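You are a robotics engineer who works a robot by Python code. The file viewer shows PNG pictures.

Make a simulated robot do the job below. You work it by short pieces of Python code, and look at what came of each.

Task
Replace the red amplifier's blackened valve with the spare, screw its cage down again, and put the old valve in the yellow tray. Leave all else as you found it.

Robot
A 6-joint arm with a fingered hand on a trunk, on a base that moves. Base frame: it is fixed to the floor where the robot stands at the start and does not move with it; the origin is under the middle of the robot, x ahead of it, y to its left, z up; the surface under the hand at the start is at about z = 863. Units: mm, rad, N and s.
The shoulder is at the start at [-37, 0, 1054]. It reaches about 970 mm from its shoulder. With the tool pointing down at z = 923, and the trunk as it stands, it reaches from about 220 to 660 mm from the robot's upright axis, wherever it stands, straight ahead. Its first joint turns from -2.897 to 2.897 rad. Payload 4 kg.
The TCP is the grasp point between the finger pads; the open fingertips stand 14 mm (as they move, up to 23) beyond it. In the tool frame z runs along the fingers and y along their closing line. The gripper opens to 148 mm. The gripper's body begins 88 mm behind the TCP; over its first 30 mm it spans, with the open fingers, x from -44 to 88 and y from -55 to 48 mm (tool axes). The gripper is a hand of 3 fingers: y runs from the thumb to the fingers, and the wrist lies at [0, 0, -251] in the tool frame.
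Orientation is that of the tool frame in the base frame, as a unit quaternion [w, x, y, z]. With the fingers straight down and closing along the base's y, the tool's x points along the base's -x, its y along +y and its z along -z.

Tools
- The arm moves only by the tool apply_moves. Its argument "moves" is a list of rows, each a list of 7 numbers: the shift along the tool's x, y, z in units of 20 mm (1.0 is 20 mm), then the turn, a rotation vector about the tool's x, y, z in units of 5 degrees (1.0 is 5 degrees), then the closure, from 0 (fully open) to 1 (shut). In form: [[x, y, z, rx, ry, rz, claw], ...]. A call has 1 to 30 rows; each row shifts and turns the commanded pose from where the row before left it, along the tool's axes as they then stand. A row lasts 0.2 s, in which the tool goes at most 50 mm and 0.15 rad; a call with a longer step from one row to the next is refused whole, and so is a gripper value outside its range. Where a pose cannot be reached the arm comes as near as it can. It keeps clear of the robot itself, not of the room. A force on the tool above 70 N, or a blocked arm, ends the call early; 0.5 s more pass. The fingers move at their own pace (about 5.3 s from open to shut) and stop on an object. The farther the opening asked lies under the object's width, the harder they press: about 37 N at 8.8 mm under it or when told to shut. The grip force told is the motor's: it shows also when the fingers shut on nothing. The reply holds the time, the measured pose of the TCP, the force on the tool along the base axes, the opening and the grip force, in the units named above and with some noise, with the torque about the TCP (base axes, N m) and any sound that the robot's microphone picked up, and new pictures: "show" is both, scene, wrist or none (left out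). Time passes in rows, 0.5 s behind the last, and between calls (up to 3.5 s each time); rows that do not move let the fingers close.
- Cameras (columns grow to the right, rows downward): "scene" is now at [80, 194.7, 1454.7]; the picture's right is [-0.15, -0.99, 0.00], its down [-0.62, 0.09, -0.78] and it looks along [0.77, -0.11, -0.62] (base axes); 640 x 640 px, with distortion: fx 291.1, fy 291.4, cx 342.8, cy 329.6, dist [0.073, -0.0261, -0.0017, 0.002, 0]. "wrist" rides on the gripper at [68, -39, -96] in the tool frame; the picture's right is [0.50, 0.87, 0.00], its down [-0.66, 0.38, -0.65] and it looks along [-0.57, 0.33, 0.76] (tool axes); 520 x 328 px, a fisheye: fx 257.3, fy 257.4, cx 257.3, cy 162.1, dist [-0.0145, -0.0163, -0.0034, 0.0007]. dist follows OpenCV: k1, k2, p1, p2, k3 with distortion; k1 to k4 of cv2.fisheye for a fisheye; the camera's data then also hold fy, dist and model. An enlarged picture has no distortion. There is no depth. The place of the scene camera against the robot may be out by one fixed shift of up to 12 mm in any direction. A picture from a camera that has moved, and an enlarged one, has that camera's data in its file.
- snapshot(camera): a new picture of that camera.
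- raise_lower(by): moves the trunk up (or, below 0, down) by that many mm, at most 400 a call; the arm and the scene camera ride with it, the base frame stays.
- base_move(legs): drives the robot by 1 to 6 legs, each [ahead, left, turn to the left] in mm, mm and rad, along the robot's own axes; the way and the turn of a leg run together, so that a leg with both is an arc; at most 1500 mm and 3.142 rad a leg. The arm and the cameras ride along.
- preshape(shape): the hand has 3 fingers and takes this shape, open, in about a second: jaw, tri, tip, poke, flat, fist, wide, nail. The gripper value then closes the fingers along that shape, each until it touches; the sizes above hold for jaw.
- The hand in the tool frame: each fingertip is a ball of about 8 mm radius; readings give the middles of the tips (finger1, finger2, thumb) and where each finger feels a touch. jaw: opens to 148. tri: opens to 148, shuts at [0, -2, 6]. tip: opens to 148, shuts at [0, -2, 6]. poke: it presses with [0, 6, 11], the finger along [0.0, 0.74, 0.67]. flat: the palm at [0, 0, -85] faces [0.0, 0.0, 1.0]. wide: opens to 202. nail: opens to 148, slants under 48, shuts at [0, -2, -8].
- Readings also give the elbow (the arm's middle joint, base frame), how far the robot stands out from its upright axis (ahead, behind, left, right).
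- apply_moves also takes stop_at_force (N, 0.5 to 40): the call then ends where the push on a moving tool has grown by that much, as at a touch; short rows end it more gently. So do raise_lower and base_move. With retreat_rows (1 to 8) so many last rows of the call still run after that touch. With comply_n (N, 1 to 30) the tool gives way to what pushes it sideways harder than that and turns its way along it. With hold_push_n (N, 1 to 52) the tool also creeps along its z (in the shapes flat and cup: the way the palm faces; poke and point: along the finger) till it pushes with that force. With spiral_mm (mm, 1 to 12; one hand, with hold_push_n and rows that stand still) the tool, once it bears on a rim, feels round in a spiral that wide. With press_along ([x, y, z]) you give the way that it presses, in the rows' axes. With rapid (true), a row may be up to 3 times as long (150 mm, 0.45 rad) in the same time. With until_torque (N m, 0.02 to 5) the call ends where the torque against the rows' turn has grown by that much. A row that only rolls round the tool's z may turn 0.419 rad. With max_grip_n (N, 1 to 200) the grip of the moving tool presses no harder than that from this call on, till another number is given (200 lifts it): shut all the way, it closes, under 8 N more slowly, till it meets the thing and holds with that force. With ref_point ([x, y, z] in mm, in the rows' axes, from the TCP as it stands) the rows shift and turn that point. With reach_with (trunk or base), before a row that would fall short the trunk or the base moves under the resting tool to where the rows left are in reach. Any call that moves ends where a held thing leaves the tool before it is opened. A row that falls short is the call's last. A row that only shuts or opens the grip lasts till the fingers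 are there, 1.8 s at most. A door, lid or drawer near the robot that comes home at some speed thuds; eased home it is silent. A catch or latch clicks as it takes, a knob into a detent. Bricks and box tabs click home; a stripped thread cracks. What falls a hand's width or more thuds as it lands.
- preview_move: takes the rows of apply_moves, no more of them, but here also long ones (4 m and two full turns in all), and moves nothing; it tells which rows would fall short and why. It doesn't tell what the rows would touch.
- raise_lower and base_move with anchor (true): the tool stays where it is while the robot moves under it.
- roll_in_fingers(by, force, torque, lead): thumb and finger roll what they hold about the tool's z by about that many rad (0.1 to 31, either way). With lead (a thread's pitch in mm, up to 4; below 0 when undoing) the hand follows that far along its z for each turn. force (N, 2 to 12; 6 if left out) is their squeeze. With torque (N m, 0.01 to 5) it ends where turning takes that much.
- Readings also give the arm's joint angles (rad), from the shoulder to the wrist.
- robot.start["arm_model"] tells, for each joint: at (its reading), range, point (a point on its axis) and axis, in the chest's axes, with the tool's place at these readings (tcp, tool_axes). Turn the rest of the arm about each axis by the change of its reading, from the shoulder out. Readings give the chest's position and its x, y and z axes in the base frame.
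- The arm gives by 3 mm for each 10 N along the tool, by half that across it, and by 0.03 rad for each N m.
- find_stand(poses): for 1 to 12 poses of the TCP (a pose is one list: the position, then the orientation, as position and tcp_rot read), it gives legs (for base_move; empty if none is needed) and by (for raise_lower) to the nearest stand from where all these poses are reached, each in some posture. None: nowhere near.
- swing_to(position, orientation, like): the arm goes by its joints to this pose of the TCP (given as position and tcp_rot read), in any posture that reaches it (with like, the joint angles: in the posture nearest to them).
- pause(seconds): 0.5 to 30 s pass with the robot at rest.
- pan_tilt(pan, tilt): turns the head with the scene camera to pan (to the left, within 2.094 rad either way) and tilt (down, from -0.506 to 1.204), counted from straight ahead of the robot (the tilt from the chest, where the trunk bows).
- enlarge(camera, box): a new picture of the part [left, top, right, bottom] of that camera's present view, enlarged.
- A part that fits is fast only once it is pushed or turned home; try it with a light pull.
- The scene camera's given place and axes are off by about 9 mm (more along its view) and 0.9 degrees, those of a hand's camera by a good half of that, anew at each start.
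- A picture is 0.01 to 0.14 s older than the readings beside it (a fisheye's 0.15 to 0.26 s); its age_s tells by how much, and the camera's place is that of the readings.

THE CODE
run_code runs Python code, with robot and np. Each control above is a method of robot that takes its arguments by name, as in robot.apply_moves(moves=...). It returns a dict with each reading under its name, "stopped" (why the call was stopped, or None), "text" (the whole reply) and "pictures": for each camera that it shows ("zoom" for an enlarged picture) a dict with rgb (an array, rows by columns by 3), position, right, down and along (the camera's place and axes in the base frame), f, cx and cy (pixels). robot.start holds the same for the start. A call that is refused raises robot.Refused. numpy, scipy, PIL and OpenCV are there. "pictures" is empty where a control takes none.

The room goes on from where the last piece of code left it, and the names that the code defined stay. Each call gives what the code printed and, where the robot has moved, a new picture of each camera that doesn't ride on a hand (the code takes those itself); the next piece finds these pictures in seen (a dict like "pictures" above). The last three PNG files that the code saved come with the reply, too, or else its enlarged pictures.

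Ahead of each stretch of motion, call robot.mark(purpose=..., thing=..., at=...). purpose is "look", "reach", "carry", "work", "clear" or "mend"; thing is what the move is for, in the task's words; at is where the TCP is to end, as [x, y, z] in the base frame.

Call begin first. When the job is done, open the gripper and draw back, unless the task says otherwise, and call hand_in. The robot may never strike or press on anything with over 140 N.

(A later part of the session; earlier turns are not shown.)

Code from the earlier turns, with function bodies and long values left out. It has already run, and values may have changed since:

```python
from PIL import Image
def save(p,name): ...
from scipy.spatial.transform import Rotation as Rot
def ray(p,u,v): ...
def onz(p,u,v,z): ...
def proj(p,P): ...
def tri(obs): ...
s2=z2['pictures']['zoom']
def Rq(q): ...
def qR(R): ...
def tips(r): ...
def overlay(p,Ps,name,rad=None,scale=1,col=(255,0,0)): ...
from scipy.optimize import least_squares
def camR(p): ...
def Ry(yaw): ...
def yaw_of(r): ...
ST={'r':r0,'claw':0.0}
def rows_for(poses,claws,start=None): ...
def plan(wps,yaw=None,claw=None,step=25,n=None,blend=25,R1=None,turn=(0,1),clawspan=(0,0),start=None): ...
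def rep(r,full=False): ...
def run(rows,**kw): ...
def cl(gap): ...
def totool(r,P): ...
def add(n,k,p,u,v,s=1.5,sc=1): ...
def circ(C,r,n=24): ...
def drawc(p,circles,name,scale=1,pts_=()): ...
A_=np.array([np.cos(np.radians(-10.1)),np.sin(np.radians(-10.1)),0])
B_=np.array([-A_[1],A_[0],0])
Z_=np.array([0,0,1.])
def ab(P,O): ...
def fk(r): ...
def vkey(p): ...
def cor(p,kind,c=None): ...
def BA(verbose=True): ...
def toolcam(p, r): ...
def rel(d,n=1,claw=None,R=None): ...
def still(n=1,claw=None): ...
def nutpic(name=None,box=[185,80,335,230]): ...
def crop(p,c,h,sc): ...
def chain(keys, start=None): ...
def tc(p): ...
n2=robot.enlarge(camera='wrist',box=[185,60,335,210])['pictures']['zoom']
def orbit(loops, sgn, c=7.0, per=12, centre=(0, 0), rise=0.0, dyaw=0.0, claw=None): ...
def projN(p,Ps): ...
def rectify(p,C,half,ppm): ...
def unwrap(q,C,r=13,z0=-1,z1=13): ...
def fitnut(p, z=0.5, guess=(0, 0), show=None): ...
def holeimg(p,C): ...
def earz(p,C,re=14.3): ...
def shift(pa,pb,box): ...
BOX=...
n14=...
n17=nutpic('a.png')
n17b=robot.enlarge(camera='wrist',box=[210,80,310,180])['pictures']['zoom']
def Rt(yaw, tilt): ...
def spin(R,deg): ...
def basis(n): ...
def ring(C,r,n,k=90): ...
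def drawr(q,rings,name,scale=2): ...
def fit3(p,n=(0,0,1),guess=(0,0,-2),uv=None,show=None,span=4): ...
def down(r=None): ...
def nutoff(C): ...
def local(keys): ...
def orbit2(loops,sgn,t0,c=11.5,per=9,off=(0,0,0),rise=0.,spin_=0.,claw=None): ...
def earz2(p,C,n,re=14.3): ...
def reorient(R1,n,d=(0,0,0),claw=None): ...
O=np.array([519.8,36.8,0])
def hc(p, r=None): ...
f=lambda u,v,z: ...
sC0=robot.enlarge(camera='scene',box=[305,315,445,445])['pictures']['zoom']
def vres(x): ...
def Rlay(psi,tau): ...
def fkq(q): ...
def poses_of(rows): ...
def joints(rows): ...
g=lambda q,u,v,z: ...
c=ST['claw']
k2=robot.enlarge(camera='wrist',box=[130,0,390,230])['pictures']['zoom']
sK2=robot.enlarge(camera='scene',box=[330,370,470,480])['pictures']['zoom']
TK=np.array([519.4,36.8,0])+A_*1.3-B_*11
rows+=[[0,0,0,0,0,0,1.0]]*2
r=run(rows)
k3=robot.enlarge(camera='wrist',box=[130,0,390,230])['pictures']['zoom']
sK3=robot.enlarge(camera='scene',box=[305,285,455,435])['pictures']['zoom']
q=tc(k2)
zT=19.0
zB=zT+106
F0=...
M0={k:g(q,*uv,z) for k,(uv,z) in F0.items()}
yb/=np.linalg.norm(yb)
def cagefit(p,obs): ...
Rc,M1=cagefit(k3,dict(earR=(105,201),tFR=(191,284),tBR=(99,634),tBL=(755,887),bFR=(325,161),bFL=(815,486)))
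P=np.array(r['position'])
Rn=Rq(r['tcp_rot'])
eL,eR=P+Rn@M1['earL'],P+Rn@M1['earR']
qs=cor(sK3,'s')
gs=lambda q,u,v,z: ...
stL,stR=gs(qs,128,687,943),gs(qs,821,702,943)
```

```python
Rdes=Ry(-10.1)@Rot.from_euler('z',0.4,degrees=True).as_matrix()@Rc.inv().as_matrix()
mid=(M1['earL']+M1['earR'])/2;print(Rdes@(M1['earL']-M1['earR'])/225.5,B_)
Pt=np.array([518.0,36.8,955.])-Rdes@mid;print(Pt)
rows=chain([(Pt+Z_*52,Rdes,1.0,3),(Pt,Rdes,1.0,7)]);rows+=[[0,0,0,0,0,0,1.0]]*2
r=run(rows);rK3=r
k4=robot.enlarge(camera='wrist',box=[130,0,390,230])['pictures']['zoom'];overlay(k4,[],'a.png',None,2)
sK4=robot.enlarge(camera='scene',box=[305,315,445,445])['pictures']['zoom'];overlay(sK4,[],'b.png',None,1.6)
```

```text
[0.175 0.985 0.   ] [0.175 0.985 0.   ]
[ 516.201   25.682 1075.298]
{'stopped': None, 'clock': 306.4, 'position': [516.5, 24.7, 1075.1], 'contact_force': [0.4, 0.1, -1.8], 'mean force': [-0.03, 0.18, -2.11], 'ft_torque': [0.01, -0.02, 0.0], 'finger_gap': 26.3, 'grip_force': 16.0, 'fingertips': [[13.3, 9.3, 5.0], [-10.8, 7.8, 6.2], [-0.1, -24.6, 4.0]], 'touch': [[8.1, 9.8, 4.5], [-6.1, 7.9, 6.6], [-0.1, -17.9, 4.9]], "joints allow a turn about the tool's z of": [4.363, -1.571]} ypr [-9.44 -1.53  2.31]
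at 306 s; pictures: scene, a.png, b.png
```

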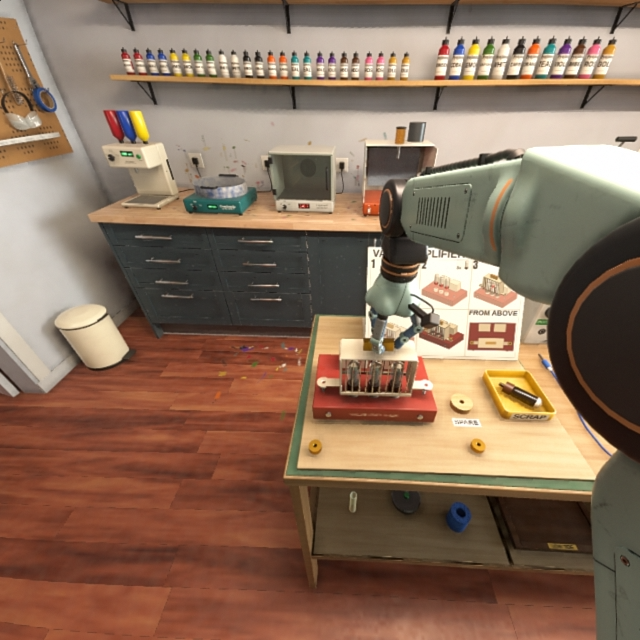

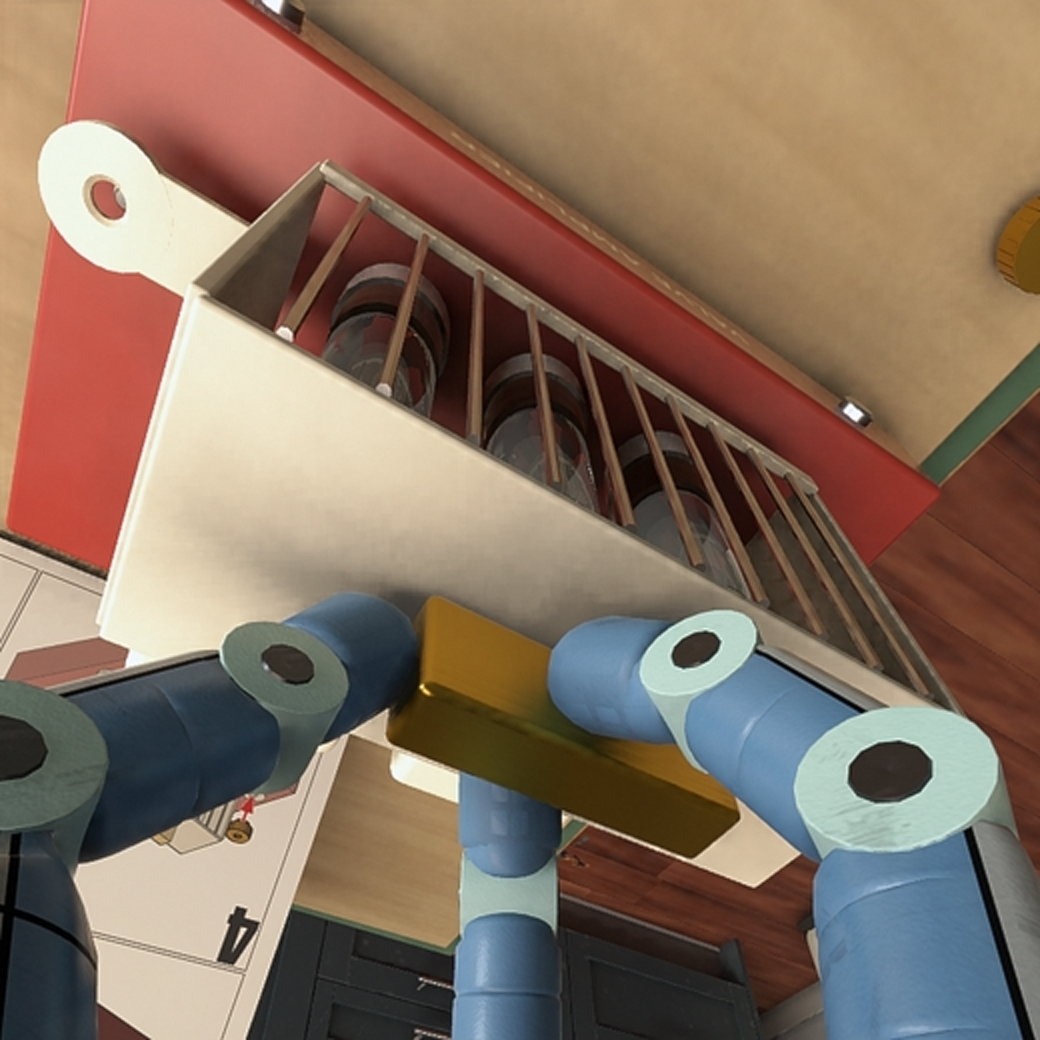

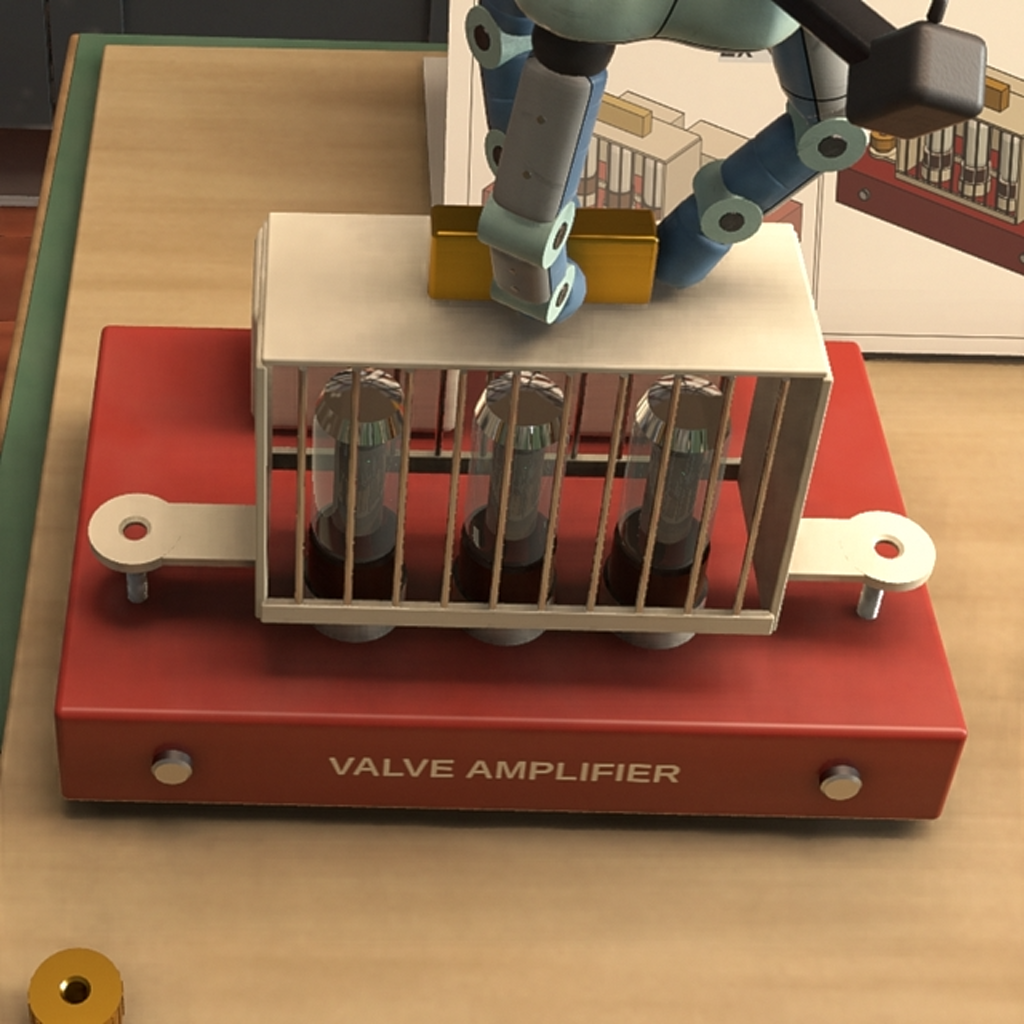

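```python
qs=cor(sK4,'s');q0=cor(sC0,'s')
P=np.array(r['position']);Rn=Rq(r['tcp_rot']);eL,eR=P+Rn@M1['earL'],P+Rn@M1['earR'];print(eL,eR)
dL=ab(gs(q0,135,553,943),gs(qs,135,528,eL[2]));dR=ab(gs(q0,877,570,943),gs(qs,889,546,eR[2]));dW=ab(g(hc(k4),126,197,943),eR)
print(dL,dR,dW)
e=(dL+dR)/2*0.7+dW*0.3
if np.abs(e[:2]).max()<2.5 and abs(dL[0]-dR[0])<2:
    r=run(rel(A_*e[0]+B_*e[1]+[0,0,-3],1)+rel([0,0,-33],11),stop_at_force=5)
    k5=robot.enlarge(camera='wrist',box=[130,0,390,230])['pictures']['zoom'];overlay(k5,[],'a.png',None,2)
    sK5=robot.enlarge(camera='scene',box=[305,315,445,445])['pictures']['zoom'];overlay(sK5,[],'b.png',None,1.6)
```

```text
[538.699 146.802 954.897] [499.461 -75.258 954.727]
[  0.497   0.417 -11.897] [  0.674   1.322 -11.727] [  1.01    0.663 -11.727]
{'stopped': "stopped in row 12: the force on the tool changed by as much as was asked; the commanded pose now lies on the row's line, as far along as the tool got", 'clock': 309.3, 'position': [517.9, 25.9, 1046.5], 'contact_force': [0.7, -0.5, -0.5], 'ft_torque': [-0.06, -0.01, 0.02], 'finger_gap': 26.4, 'grip_force': 15.9, 'fingertips': [[13.3, 9.3, 5.0], [-10.3, 7.2, 6.1], [-0.2, -23.2, 4.7]], 'touch': [[7.9, 9.3, 5.4], [-5.7, 7.3, 5.0], [0.3, -17.9, 5.2]], "joints allow a turn about the tool's z of": [4.363, -1.571], 'stopped in row 12': "the force on the tool changed by as much as was asked; the commanded pose now lies on the row's line, as far along as the tool got"} ypr [-9.44 -1.53  2.31]
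at 309 s; pictures: scene, a.png, b.png
```

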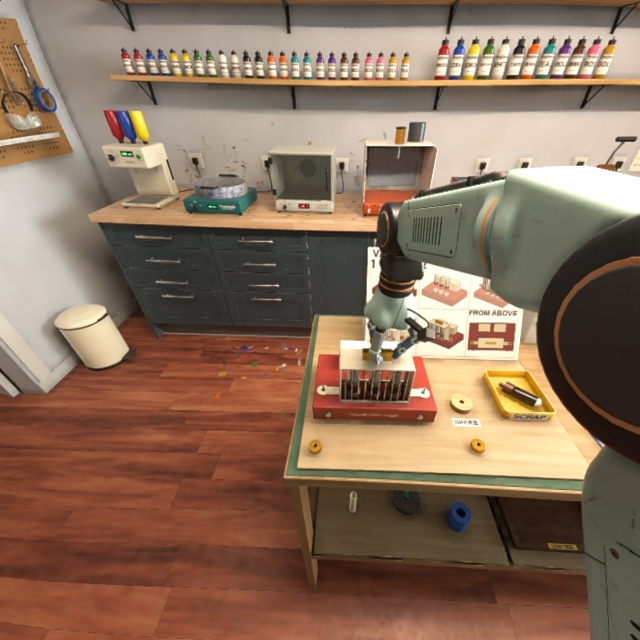

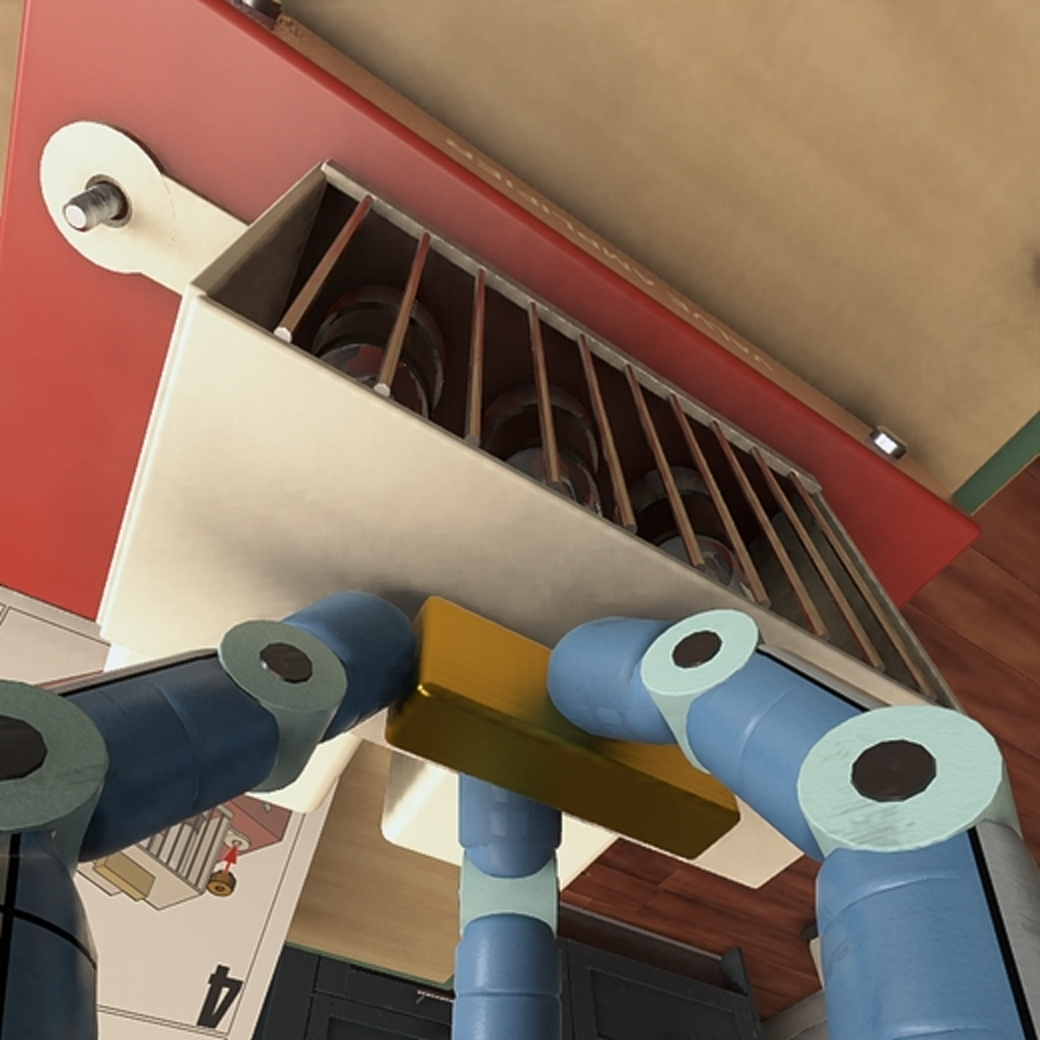

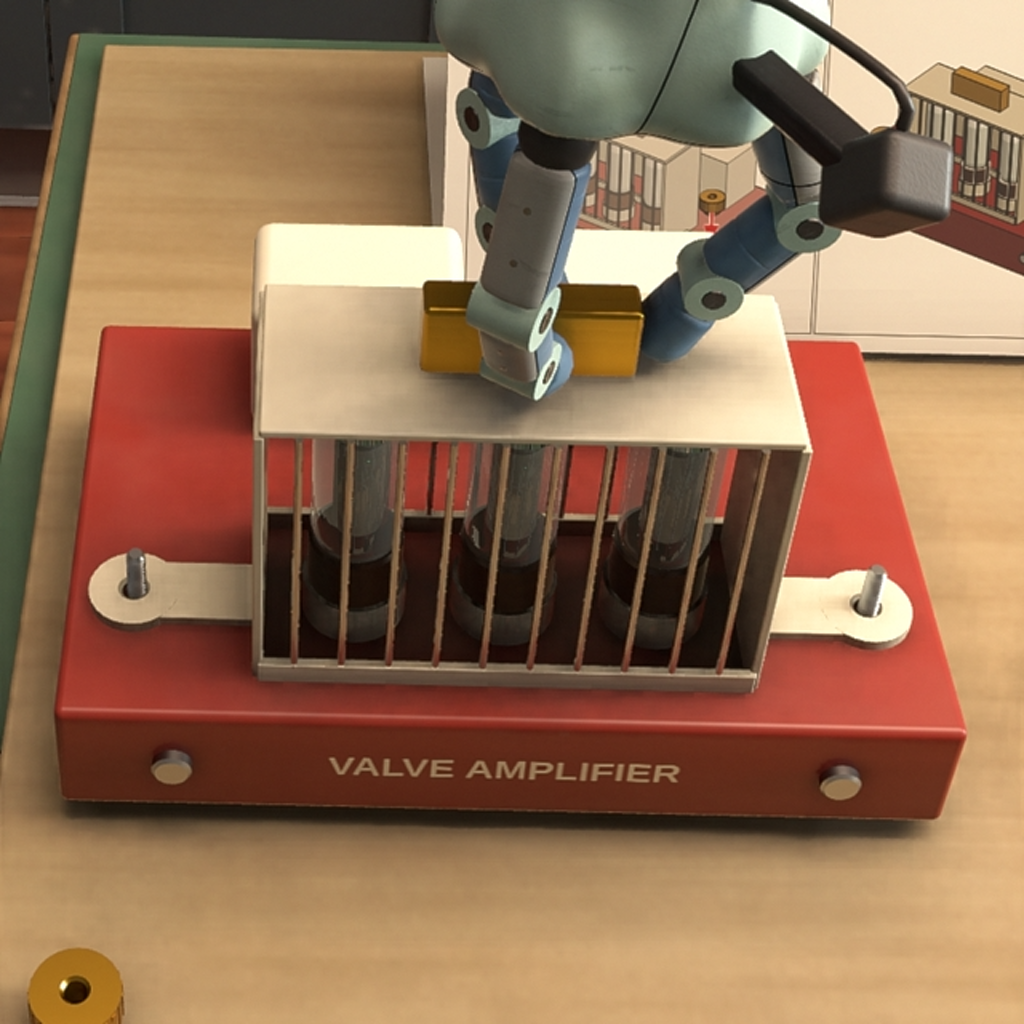

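```python
robot.mark(purpose='clear',thing="the cage",at=[518,26,1082])
r=run(still(1,cl(54)))
robot.mark(purpose='reach',thing="the cage's right thumb nut",at=[388,-152,890])
P=np.array(r['position'])
rows=plan([P+[0,0,48],[400,-110,1055],[388,-152,960],[388,-152,912]],-10.1,cl(38),n=18,blend=26,turn=(0.15,0.5),clawspan=(0.35,0.6));rows+=[[0,0,0,0,0,0,rows[-1][6]]]*2
for p,R_ in poses_of(rows)[:10]: print(ab(p,O).round(),end=' ')
r=run(rows)
def apppic(): return robot.enlarge(camera='wrist',box=[185,60,335,210])['pictures']['zoom']
p1=apppic();C=fit3(p1,down(),guess=(0,0,21),show='a.png',span=5);print(nutoff(C))
sK6=robot.enlarge(camera='scene',box=[305,315,445,445])['pictures']['zoom'];overlay(sK6,[],'b.png',None,1.6)
for k,b in BOX.items(): print(k,shift(s2,sK6,b))
```

```text
{'stopped': None, 'clock': 310.6, 'position': [516.3, 25.7, 1046.9], 'contact_force': [-0.4, -0.3, 0.0], 'mean force': [0.29, -0.13, -0.02], 'ft_torque': [-0.02, 0.02, -0.01], 'finger_gap': 54.7, 'grip_force': 0.1, 'fingertips': [[29.8, 18.0, 6.2], [-30.5, 18.6, 6.6], [-0.7, -35.2, 6.4]], "joints allow a turn about the tool's z of": [4.363, -1.571]} ypr [-9.56 -1.52  2.43]
[  -1.  -12. 1058.] [  -2.  -12. 1073.] [  -5.  -17. 1088.] [ -14.  -34. 1089.] [ -25.  -52. 1085.] [ -37.  -71. 1079.] [ -49.  -92. 1074.] [ -62. -114. 1068.] [ -75. -136. 1063.] [ -87. -157. 1055.] {'stopped': None, 'clock': 314.7, 'position': [387.6, -153.1, 910.4], 'contact_force': [-0.3, 0.0, -0.7], 'mean force': [0.67, 0.35, -0.13], 'ft_torque': [-0.02, 0.03, 0.0], 'finger_gap': 38.3, 'grip_force': 0.1, 'fingertips': [[23.8, 13.8, 6.3], [-22.3, 13.0, 5.5], [0.0, -27.4, 6.1]], "joints allow a turn about the tool's z of": [4.712, -1.047]} ypr [-9.98  0.23 -0.02]
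[ 0.852 -0.447 22.422]
board [-0.41  0.01  0.99]
poster [-0.95 -0.05  1.  ]
text [-0.14  0.07  0.98]
cage [-2.12  1.13  0.99]
cagefoot [-2.17  1.18  0.98]
chassL [-0.18  0.52  0.98]
chassR [-0.25 -0.27  0.99]
at 315 s; pictures: scene, a.png, b.png
```

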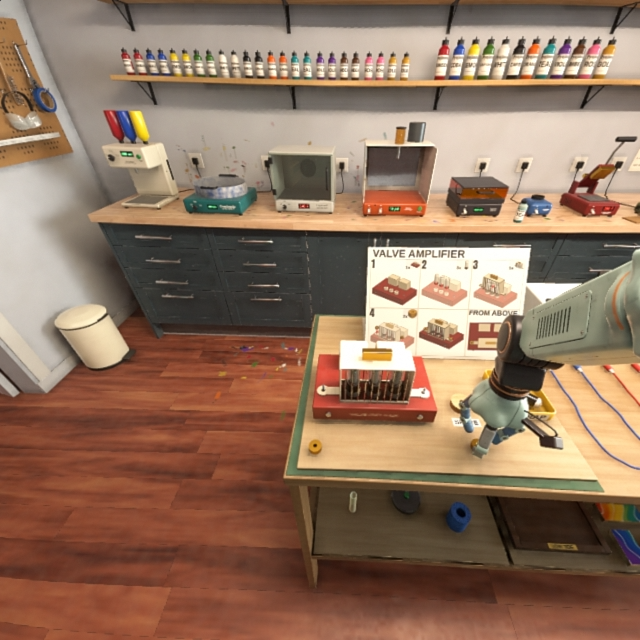

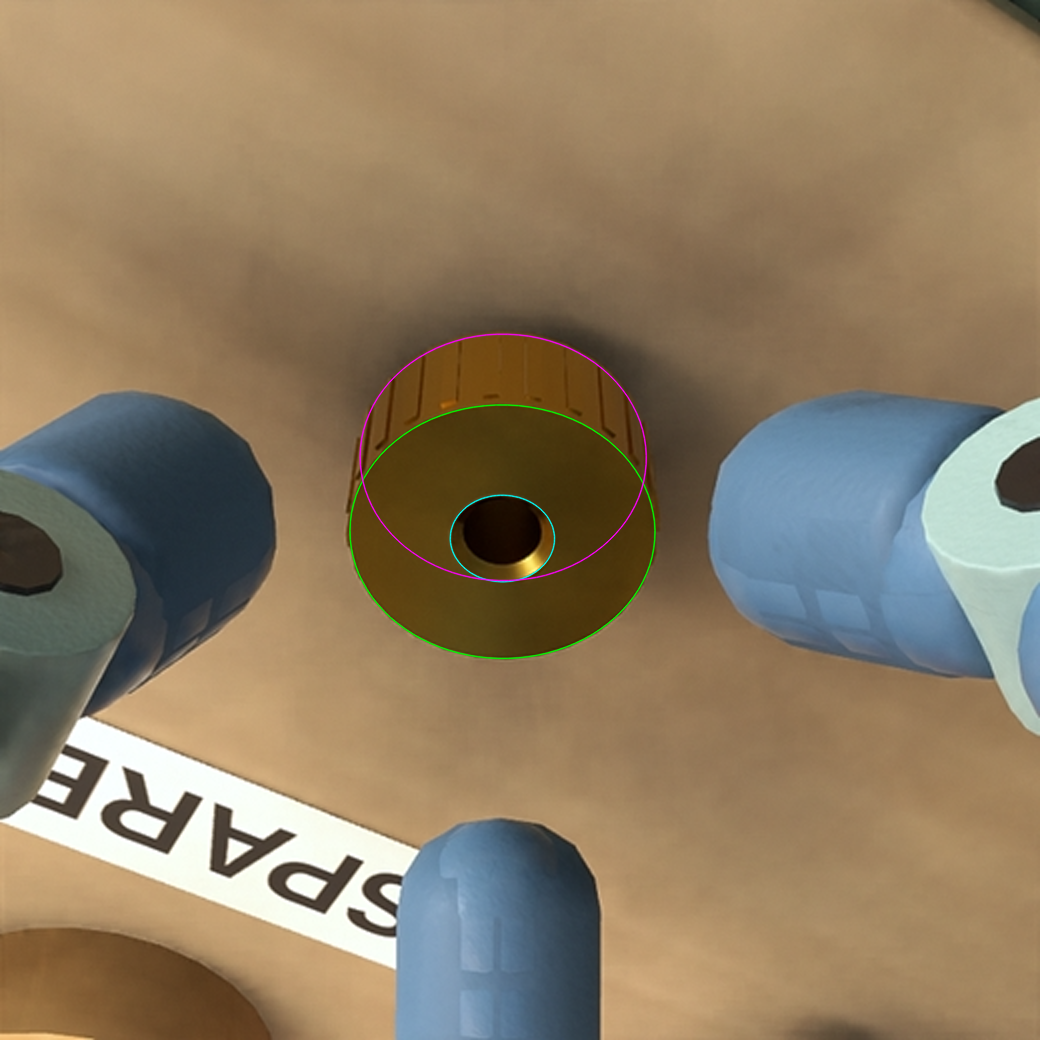

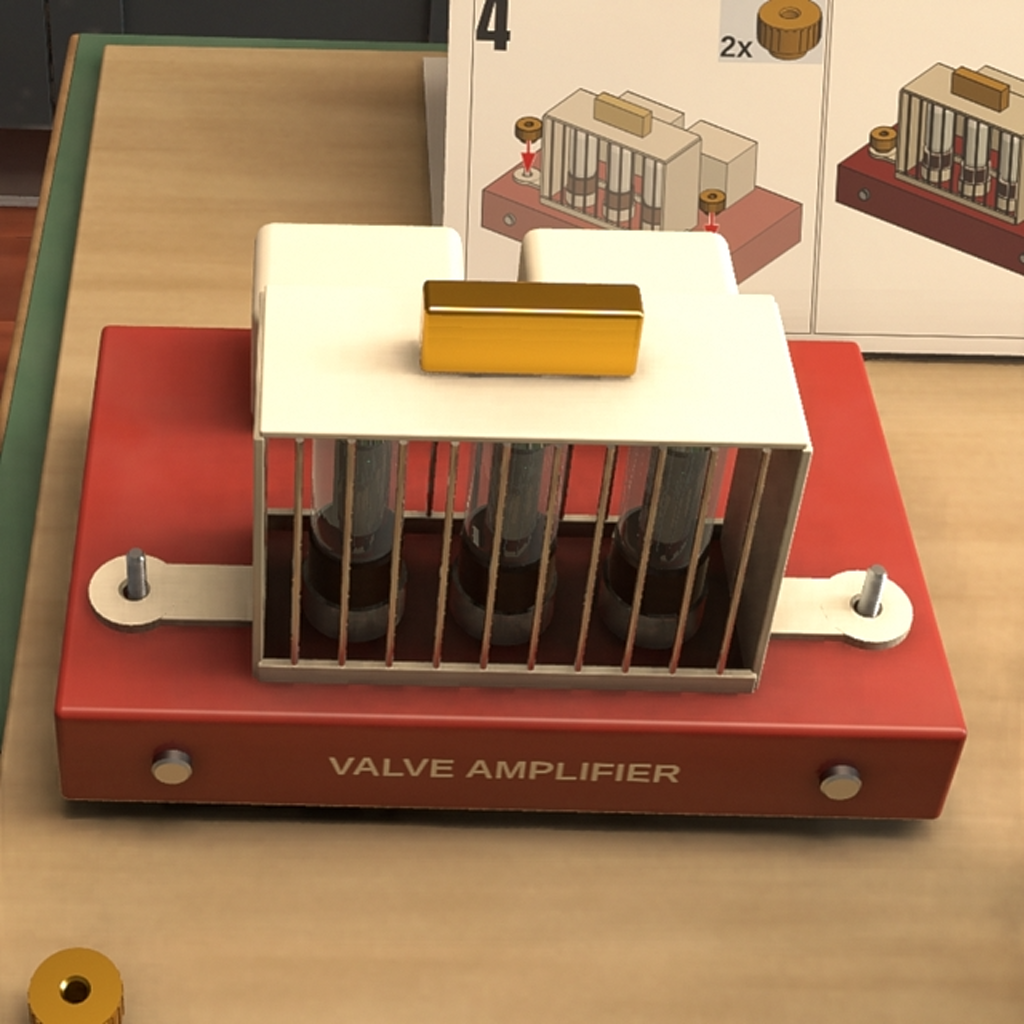

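```python
d=nutoff(C)+[0,0,0.3];n=down();dv=n*(d@n);dh=d-dv;c=cl(34)
r=run(local([(dh+dv*.3,0,c),(dh+dv*.7,0,c),(dh+dv*.93,0,c),(d,0,c),(d,0,1.0)]),max_grip_n=12)
p2=nutpic();C2=fit3(p2,down(),show='c.png');print(nutoff(C2))
robot.mark(purpose='carry',thing="the cage's right thumb nut",at=[500,-74,950])
P=np.array(r['position']);SR=np.array([500.3,-73.8,0])
if r.get('touch') and all(r['touch']):
    rows=plan([[P[0],P[1],972],SR-B_*26+Z_*984,SR+Z_*979],-3,n=15,blend=40,turn=(0.15,0.8));rows+=[[0,0,0,0,0,0,1.0]]*2
    r=run(rows);rp3=r
    p3=nutpic();C3=fit3(p3,down(),show='a.png');print(nutoff(C3))
    p3b=robot.enlarge(camera='wrist',box=[210,80,310,180])['pictures']['zoom'];overlay(p3b,[],'b.png',None,2)
```

```text
{'stopped': None, 'clock': 317.1, 'position': [386.3, -152.6, 889.0], 'contact_force': [-0.7, -0.4, -0.4], 'ft_torque': [0.0, 0.0, 0.0], 'finger_gap': 21.5, 'grip_force': 11.5, 'fingertips': [[16.5, 9.7, 5.4], [-15.3, 8.3, 5.7], [-0.2, -17.4, 5.8]], 'touch': [[11.4, 7.6, 5.8], [-9.9, 6.1, 6.2], [0.6, -12.3, 4.8]], "joints allow a turn about the tool's z of": [4.712, -1.047]} ypr [-9.98  0.23 -0.02]
[-0.319 -0.613 -1.917]
{'stopped': None, 'clock': 320.7, 'position': [500.8, -72.2, 978.6], 'contact_force': [-0.4, 0.3, -0.4], 'mean force': [0.41, -0.27, -0.33], 'ft_torque': [0.06, 0.04, -0.03], 'finger_gap': 21.0, 'grip_force': 12.3, 'fingertips': [[15.9, 9.3, 4.7], [-14.3, 9.2, 6.3], [-0.2, -17.4, 5.8]], 'touch': [[10.9, 6.8, 5.4], [-10.1, 6.1, 6.0], [-0.6, -13.6, 6.1]], "joints allow a turn about the tool's z of": [4.538, -1.222]} ypr [-2.98  0.22 -0.23]
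[-0.445 -0.654 -1.672]
at 321 s; pictures: scene, c.png, a.png, b.png
```

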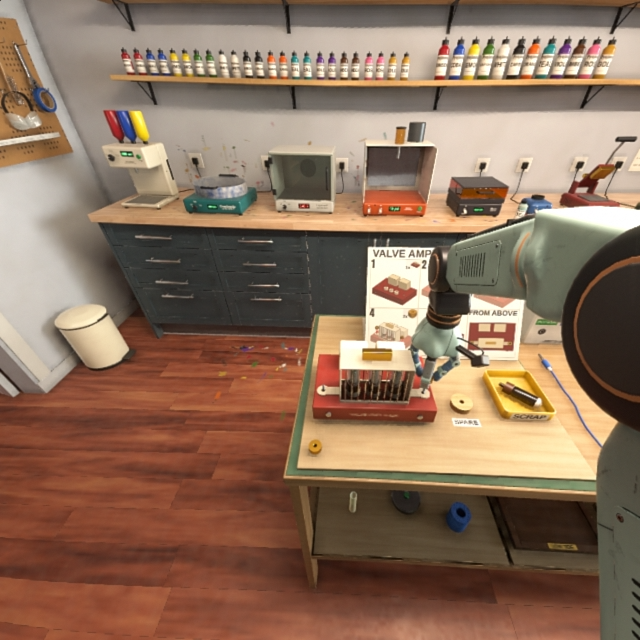

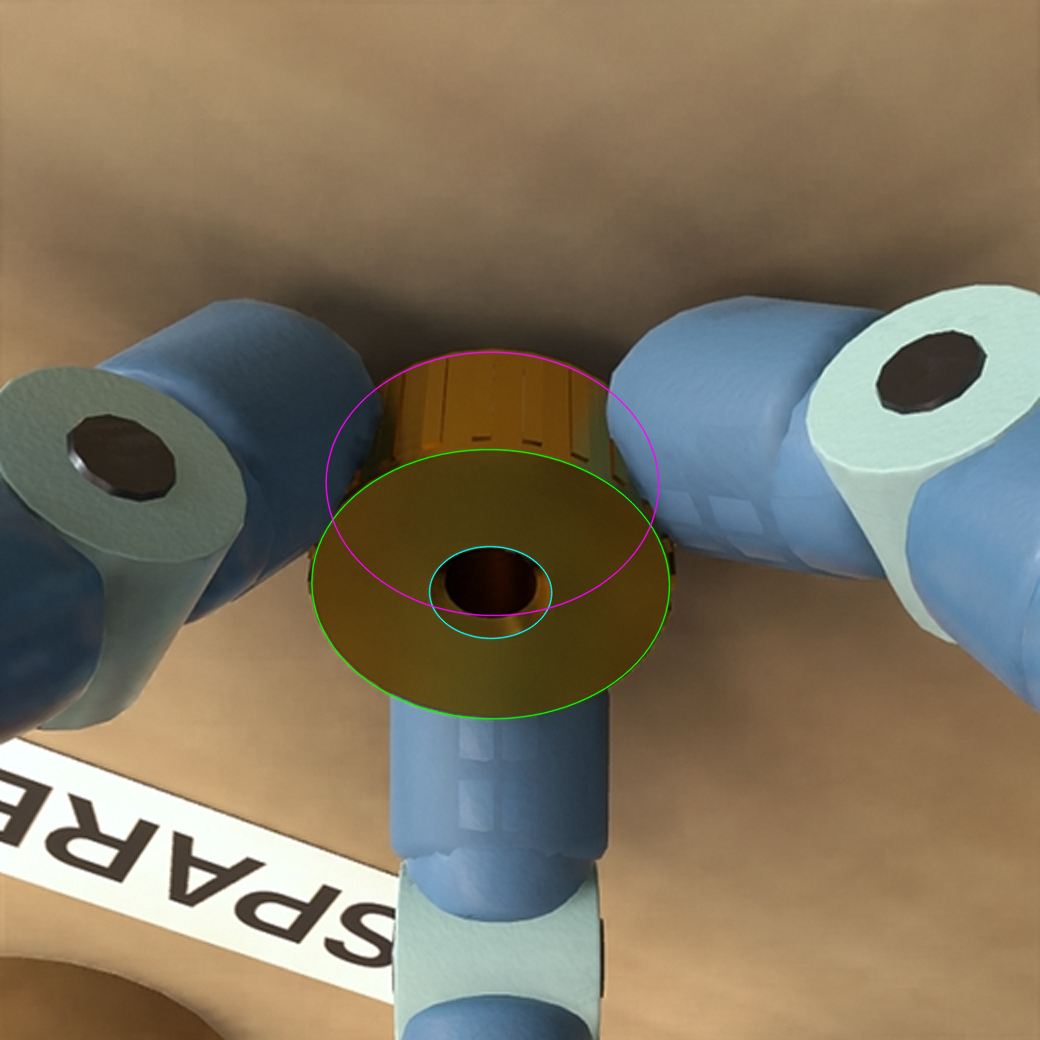

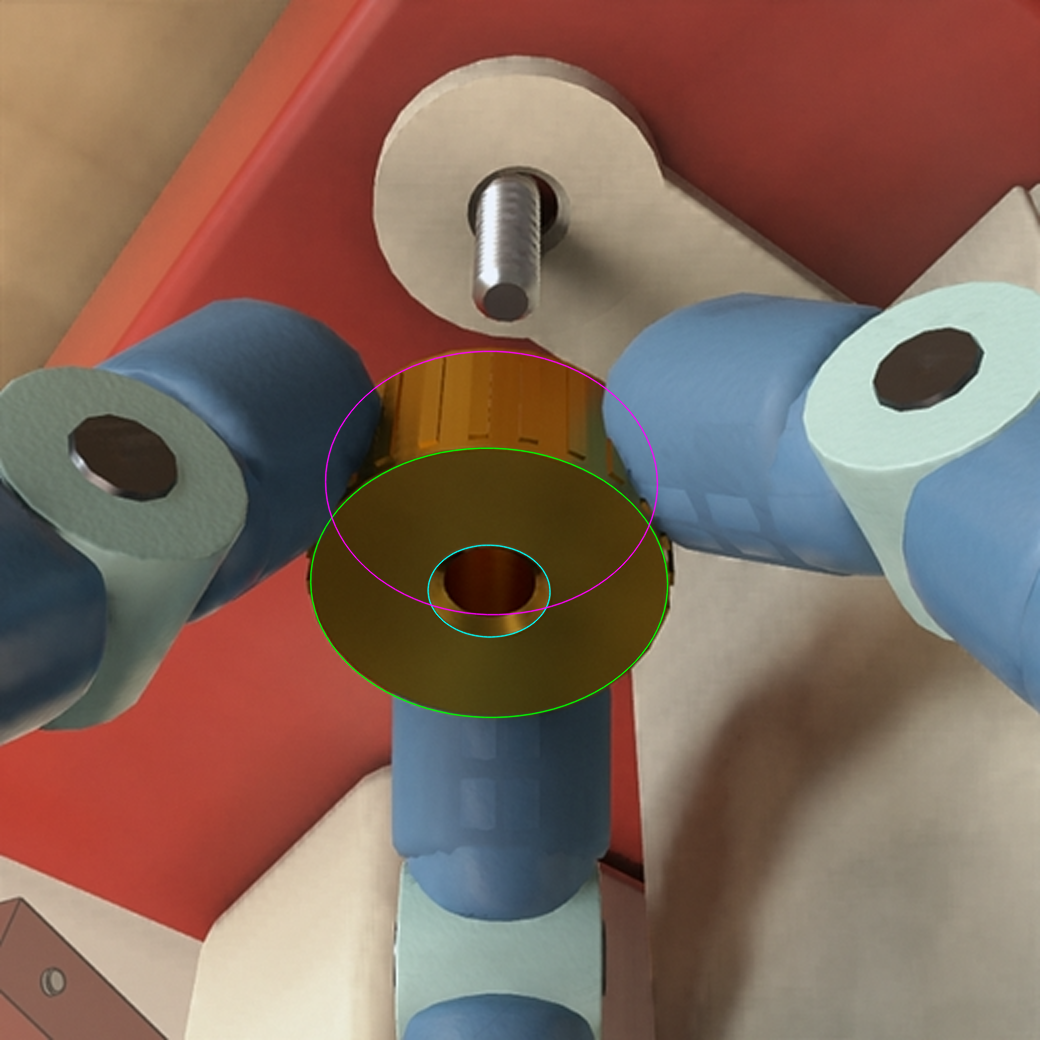

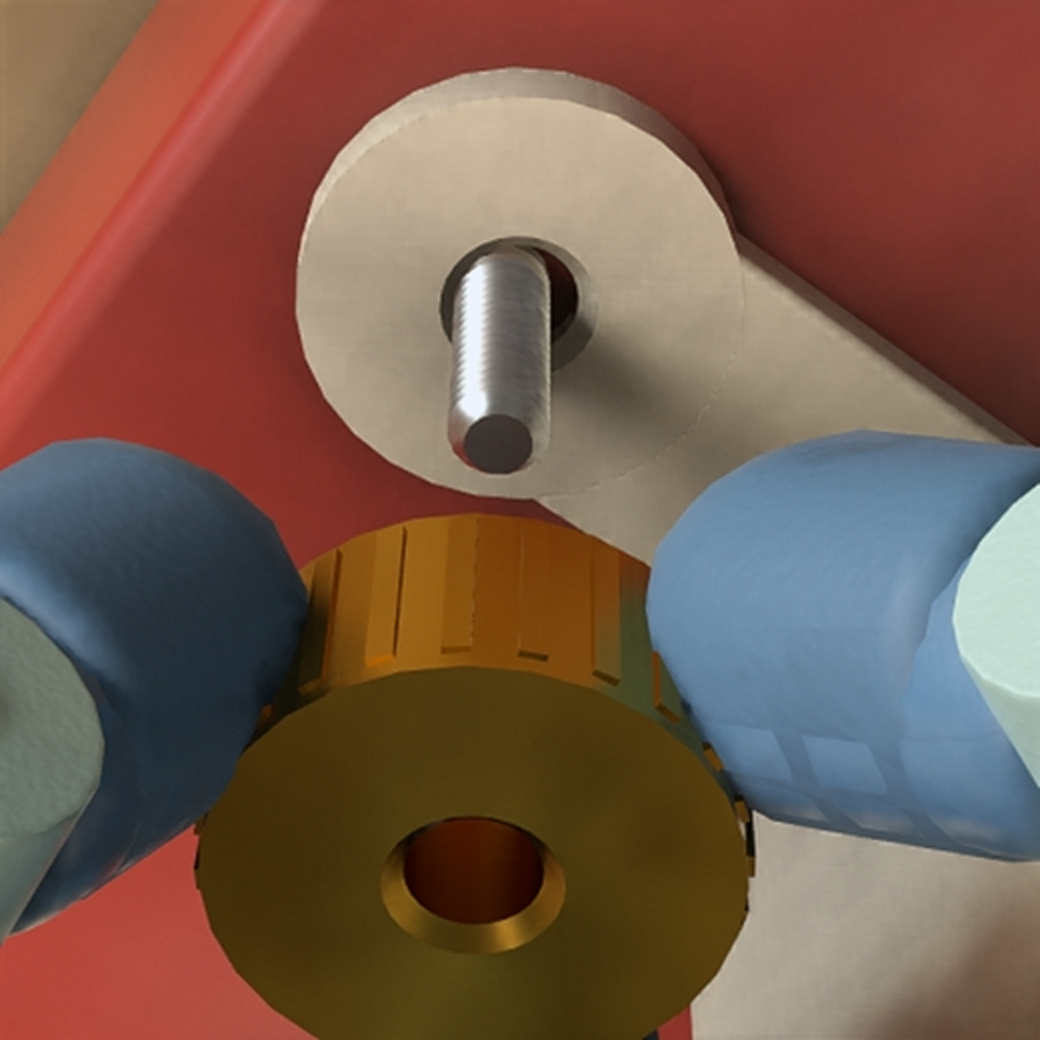

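```python
q=tc(p3b);n=down()
for z in (34.5,35.5,36.5,37.5):
    st=g(q,498,444,z);e=st-C3;e-=n*(e@n)
    w_=np.linalg.norm(g(q,296,290,z+15.9)-g(q,744,290,z+15.9));h_=np.linalg.norm(g(q,520,96,z+15.9)-g(q,520,498,z+15.9))
    print(z,st,e,'ear dia',round(w_,2),round(h_,2))
print(C3)
q=tc(n17b);Cq=fit3(n17)
for z in (28,29,30,31): print(z,np.linalg.norm(g(q,294,350,z+15.9)-g(q,760,350,z+15.9)))
q=tc(n2);Cq=fit3(n2,guess=(0,0,17),uv=(521,560));pp=np.array([g(q,u,v,Cq[2]+18) for u,v in((384,425),(400,378),(450,330),(530,308),(610,332),(660,380))])
s=least_squares(lambda x:np.linalg.norm(pp[:,:2]-x[:2],axis=1)-x[2],[0,0,15]);print(s.x,s.fun)
```

```text
34.5 [ 1.208  0.013 34.5  ] [ 2.869 -0.555  0.013] ear dia 27.83 27.87
35.5 [ 0.671  0.313 35.5  ] [ 2.336 -0.259  0.01 ] ear dia 28.02 28.07
36.5 [ 0.134  0.614 36.5  ] [1.803 0.037 0.007] ear dia 28.22 28.26
37.5 [-0.403  0.914 37.5  ] [1.27  0.333 0.004] ear dia 28.41 28.46
[-1.522  0.422 -1.172]
28 28.104773233305846
29 28.311283460661514
30 28.517793688017196
31 28.72430391537287
[ 1.315  2.456 13.338] [ 0.009 -0.021 -0.025  0.111 -0.123  0.049]
at 321 s; pictures: none, as the robot has not moved
```

```python
dh=np.array([2.0,-0.4,0]);n=down()
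r=run(local([(dh*.7+n*4,0,1.0),(dh+n*9,0,1.0),(dh+n*14,0,1.0)]+[(dh+n*z,0,1.0) for z in np.arange(16.5,38,2.2)]),stop_at_force=3)
p4=nutpic();C4=fit3(p4,down(),show='a.png');print(nutoff(C4),earz2(p4,C4,down()))
Image.fromarray(np.hstack([holeimg(n14,fit3(n14)),holeimg(p4,C4)])).save('b.png')
```

```text
{'stopped': "stopped in row 13: the force on the tool changed by as much as was asked; the commanded pose now lies on the row's line, as far along as the tool got", 'clock': 323.8, 'position': [499.4, -74.2, 947.4], 'contact_force': [0.2, 0.4, 1.0], 'ft_torque': [0.02, 0.01, 0.0], 'finger_gap': 21.2, 'grip_force': 11.4, 'fingertips': [[15.9, 9.3, 4.7], [-14.3, 9.2, 6.3], [-0.2, -17.4, 5.8]], 'touch': [[10.3, 7.0, 4.6], [-9.4, 5.9, 5.9], [0.0, -13.1, 4.9]], "joints allow a turn about the tool's z of": [4.538, -1.222], 'stopped in row 13': "the force on the tool changed by as much as was asked; the commanded pose now lies on the row's line, as far along as the tool got"} ypr [-2.98  0.11 -0.23]
[-0.07  -0.613 -2.449] 26.070000000000128
at 324 s; pictures: scene, a.png, b.png
```

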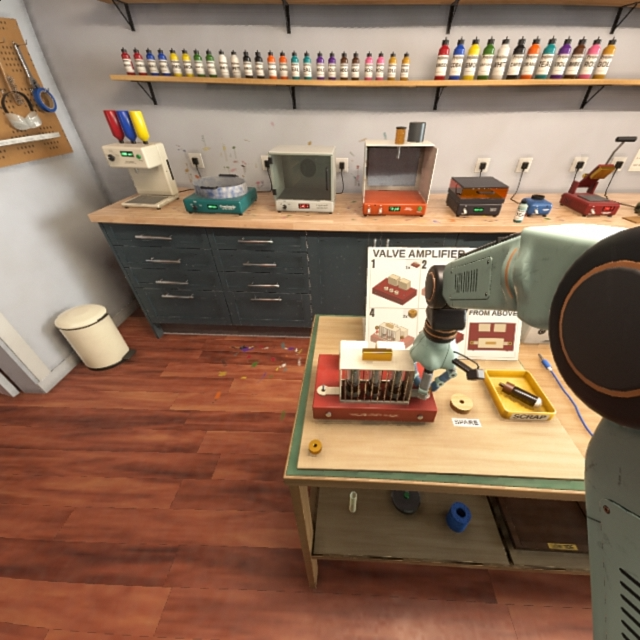

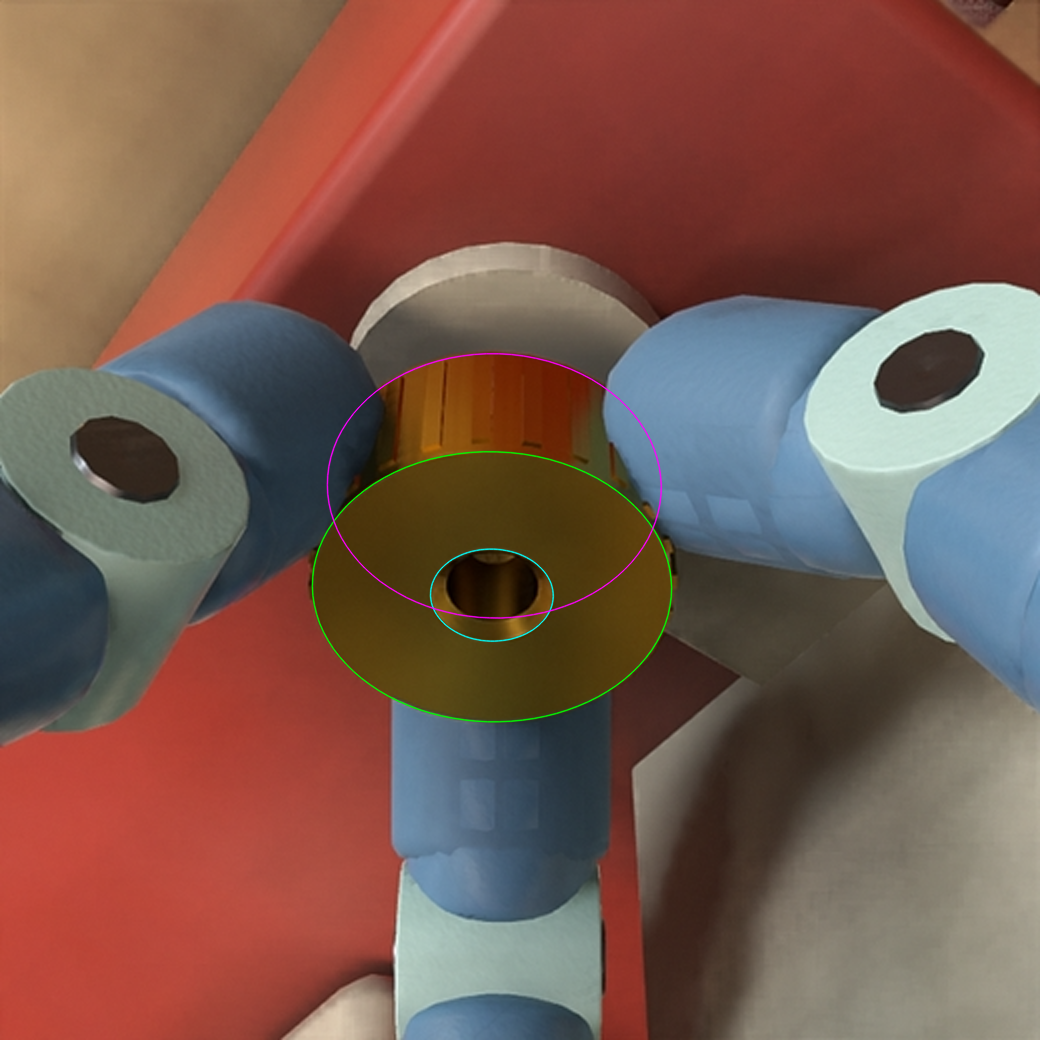

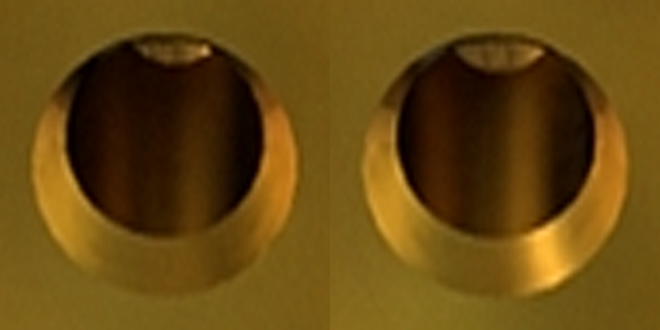

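```python
robot.mark(purpose='work',thing="the cage's right thumb nut",at=[500,-74,944])
n=down();z0=np.zeros(3)
r=run(local([(n*1.0,-3,1.0),(n*1.2,-9,1.0),(n*1.3,-15,1.0),(n*1.3,-15,1.0),(n*1.3,-15,1.0)]))
c=cl(30)
r=run(local([(z0,0,c),(-n*.6,8,c),(-n*1.2,16.5,c),(-n*1.2,16.5,1.0),(n*0,12,1.0),(n*.2,6,1.0),(n*.3,0,1.0),(n*.3,0,1.0),(n*.3,0,1.0)]))
p5=nutpic();C5=fit3(p5,down(),show='a.png');print(nutoff(C5),earz2(p5,C5,down()))
r=run(rel([0,0,3.6],3)+still(3));p6=nutpic();C6=fit3(p6,down());print(nutoff(C6),earz2(p6,C6,down()))
Image.fromarray(np.hstack([holeimg(p4,C4),holeimg(p5,C5),holeimg(p6,C6)])).save('b.png')
```

```text
{'stopped': None, 'clock': 324.9, 'position': [499.5, -74.1, 946.9], 'contact_force': [0.6, -1.5, 5.2], 'mean force': [0.84, -1.78, 5.22], 'ft_torque': [-0.01, 0.06, 0.03], 'finger_gap': 21.7, 'grip_force': 12.2, 'fingertips': [[15.9, 9.3, 4.7], [-14.3, 9.2, 6.3], [-0.2, -17.4, 5.8]], 'touch': [[10.7, 6.1, 5.4], [-10.3, 5.6, 5.9], [-0.3, -12.9, 6.0]], "joints allow a turn about the tool's z of": [4.363, -1.571]} ypr [-18.06  -0.39  -0.29]
{'stopped': None, 'clock': 329.4, 'position': [499.3, -74.4, 946.8], 'contact_force': [-0.5, -1.3, 0.0], 'mean force': [0.17, -0.67, -0.06], 'ft_torque': [-0.02, 0.02, 0.02], 'finger_gap': 21.5, 'grip_force': 8.4, 'fingertips': [[15.9, 9.3, 4.7], [-14.8, 10.1, 6.1], [-0.2, -17.4, 5.8]], 'touch': [[12.2, 6.0, 4.6], [-10.8, 7.9, 5.0], [-1.3, -12.9, 6.9]], "joints allow a turn about the tool's z of": [4.363, -1.571]} ypr [-18.06  -0.11   0.02]
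[-0.481 -0.491 -4.516] 26.500000000000135
{'stopped': None, 'clock': 330.6, 'position': [499.4, -74.4, 945.6], 'contact_force': [-1.0, 0.7, -5.9], 'mean force': [-0.47, -0.1, -4.95], 'ft_torque': [-0.01, 0.0, 0.01], 'finger_gap': 20.2, 'grip_force': 12.1, 'fingertips': [[15.9, 9.3, 4.7], [-15.3, 8.7, 6.2], [-0.2, -17.4, 5.8]], 'touch': [[12.3, 5.6, 4.8], [-11.1, 6.4, 6.8], [-0.5, -12.7, 5.8]], "joints allow a turn about the tool's z of": [4.363, -1.571]} ypr [-17.95  -0.11   0.02]
[-0.536 -0.385 -3.727] 26.450000000000138
at 331 s; pictures: scene, a.png, b.png
```

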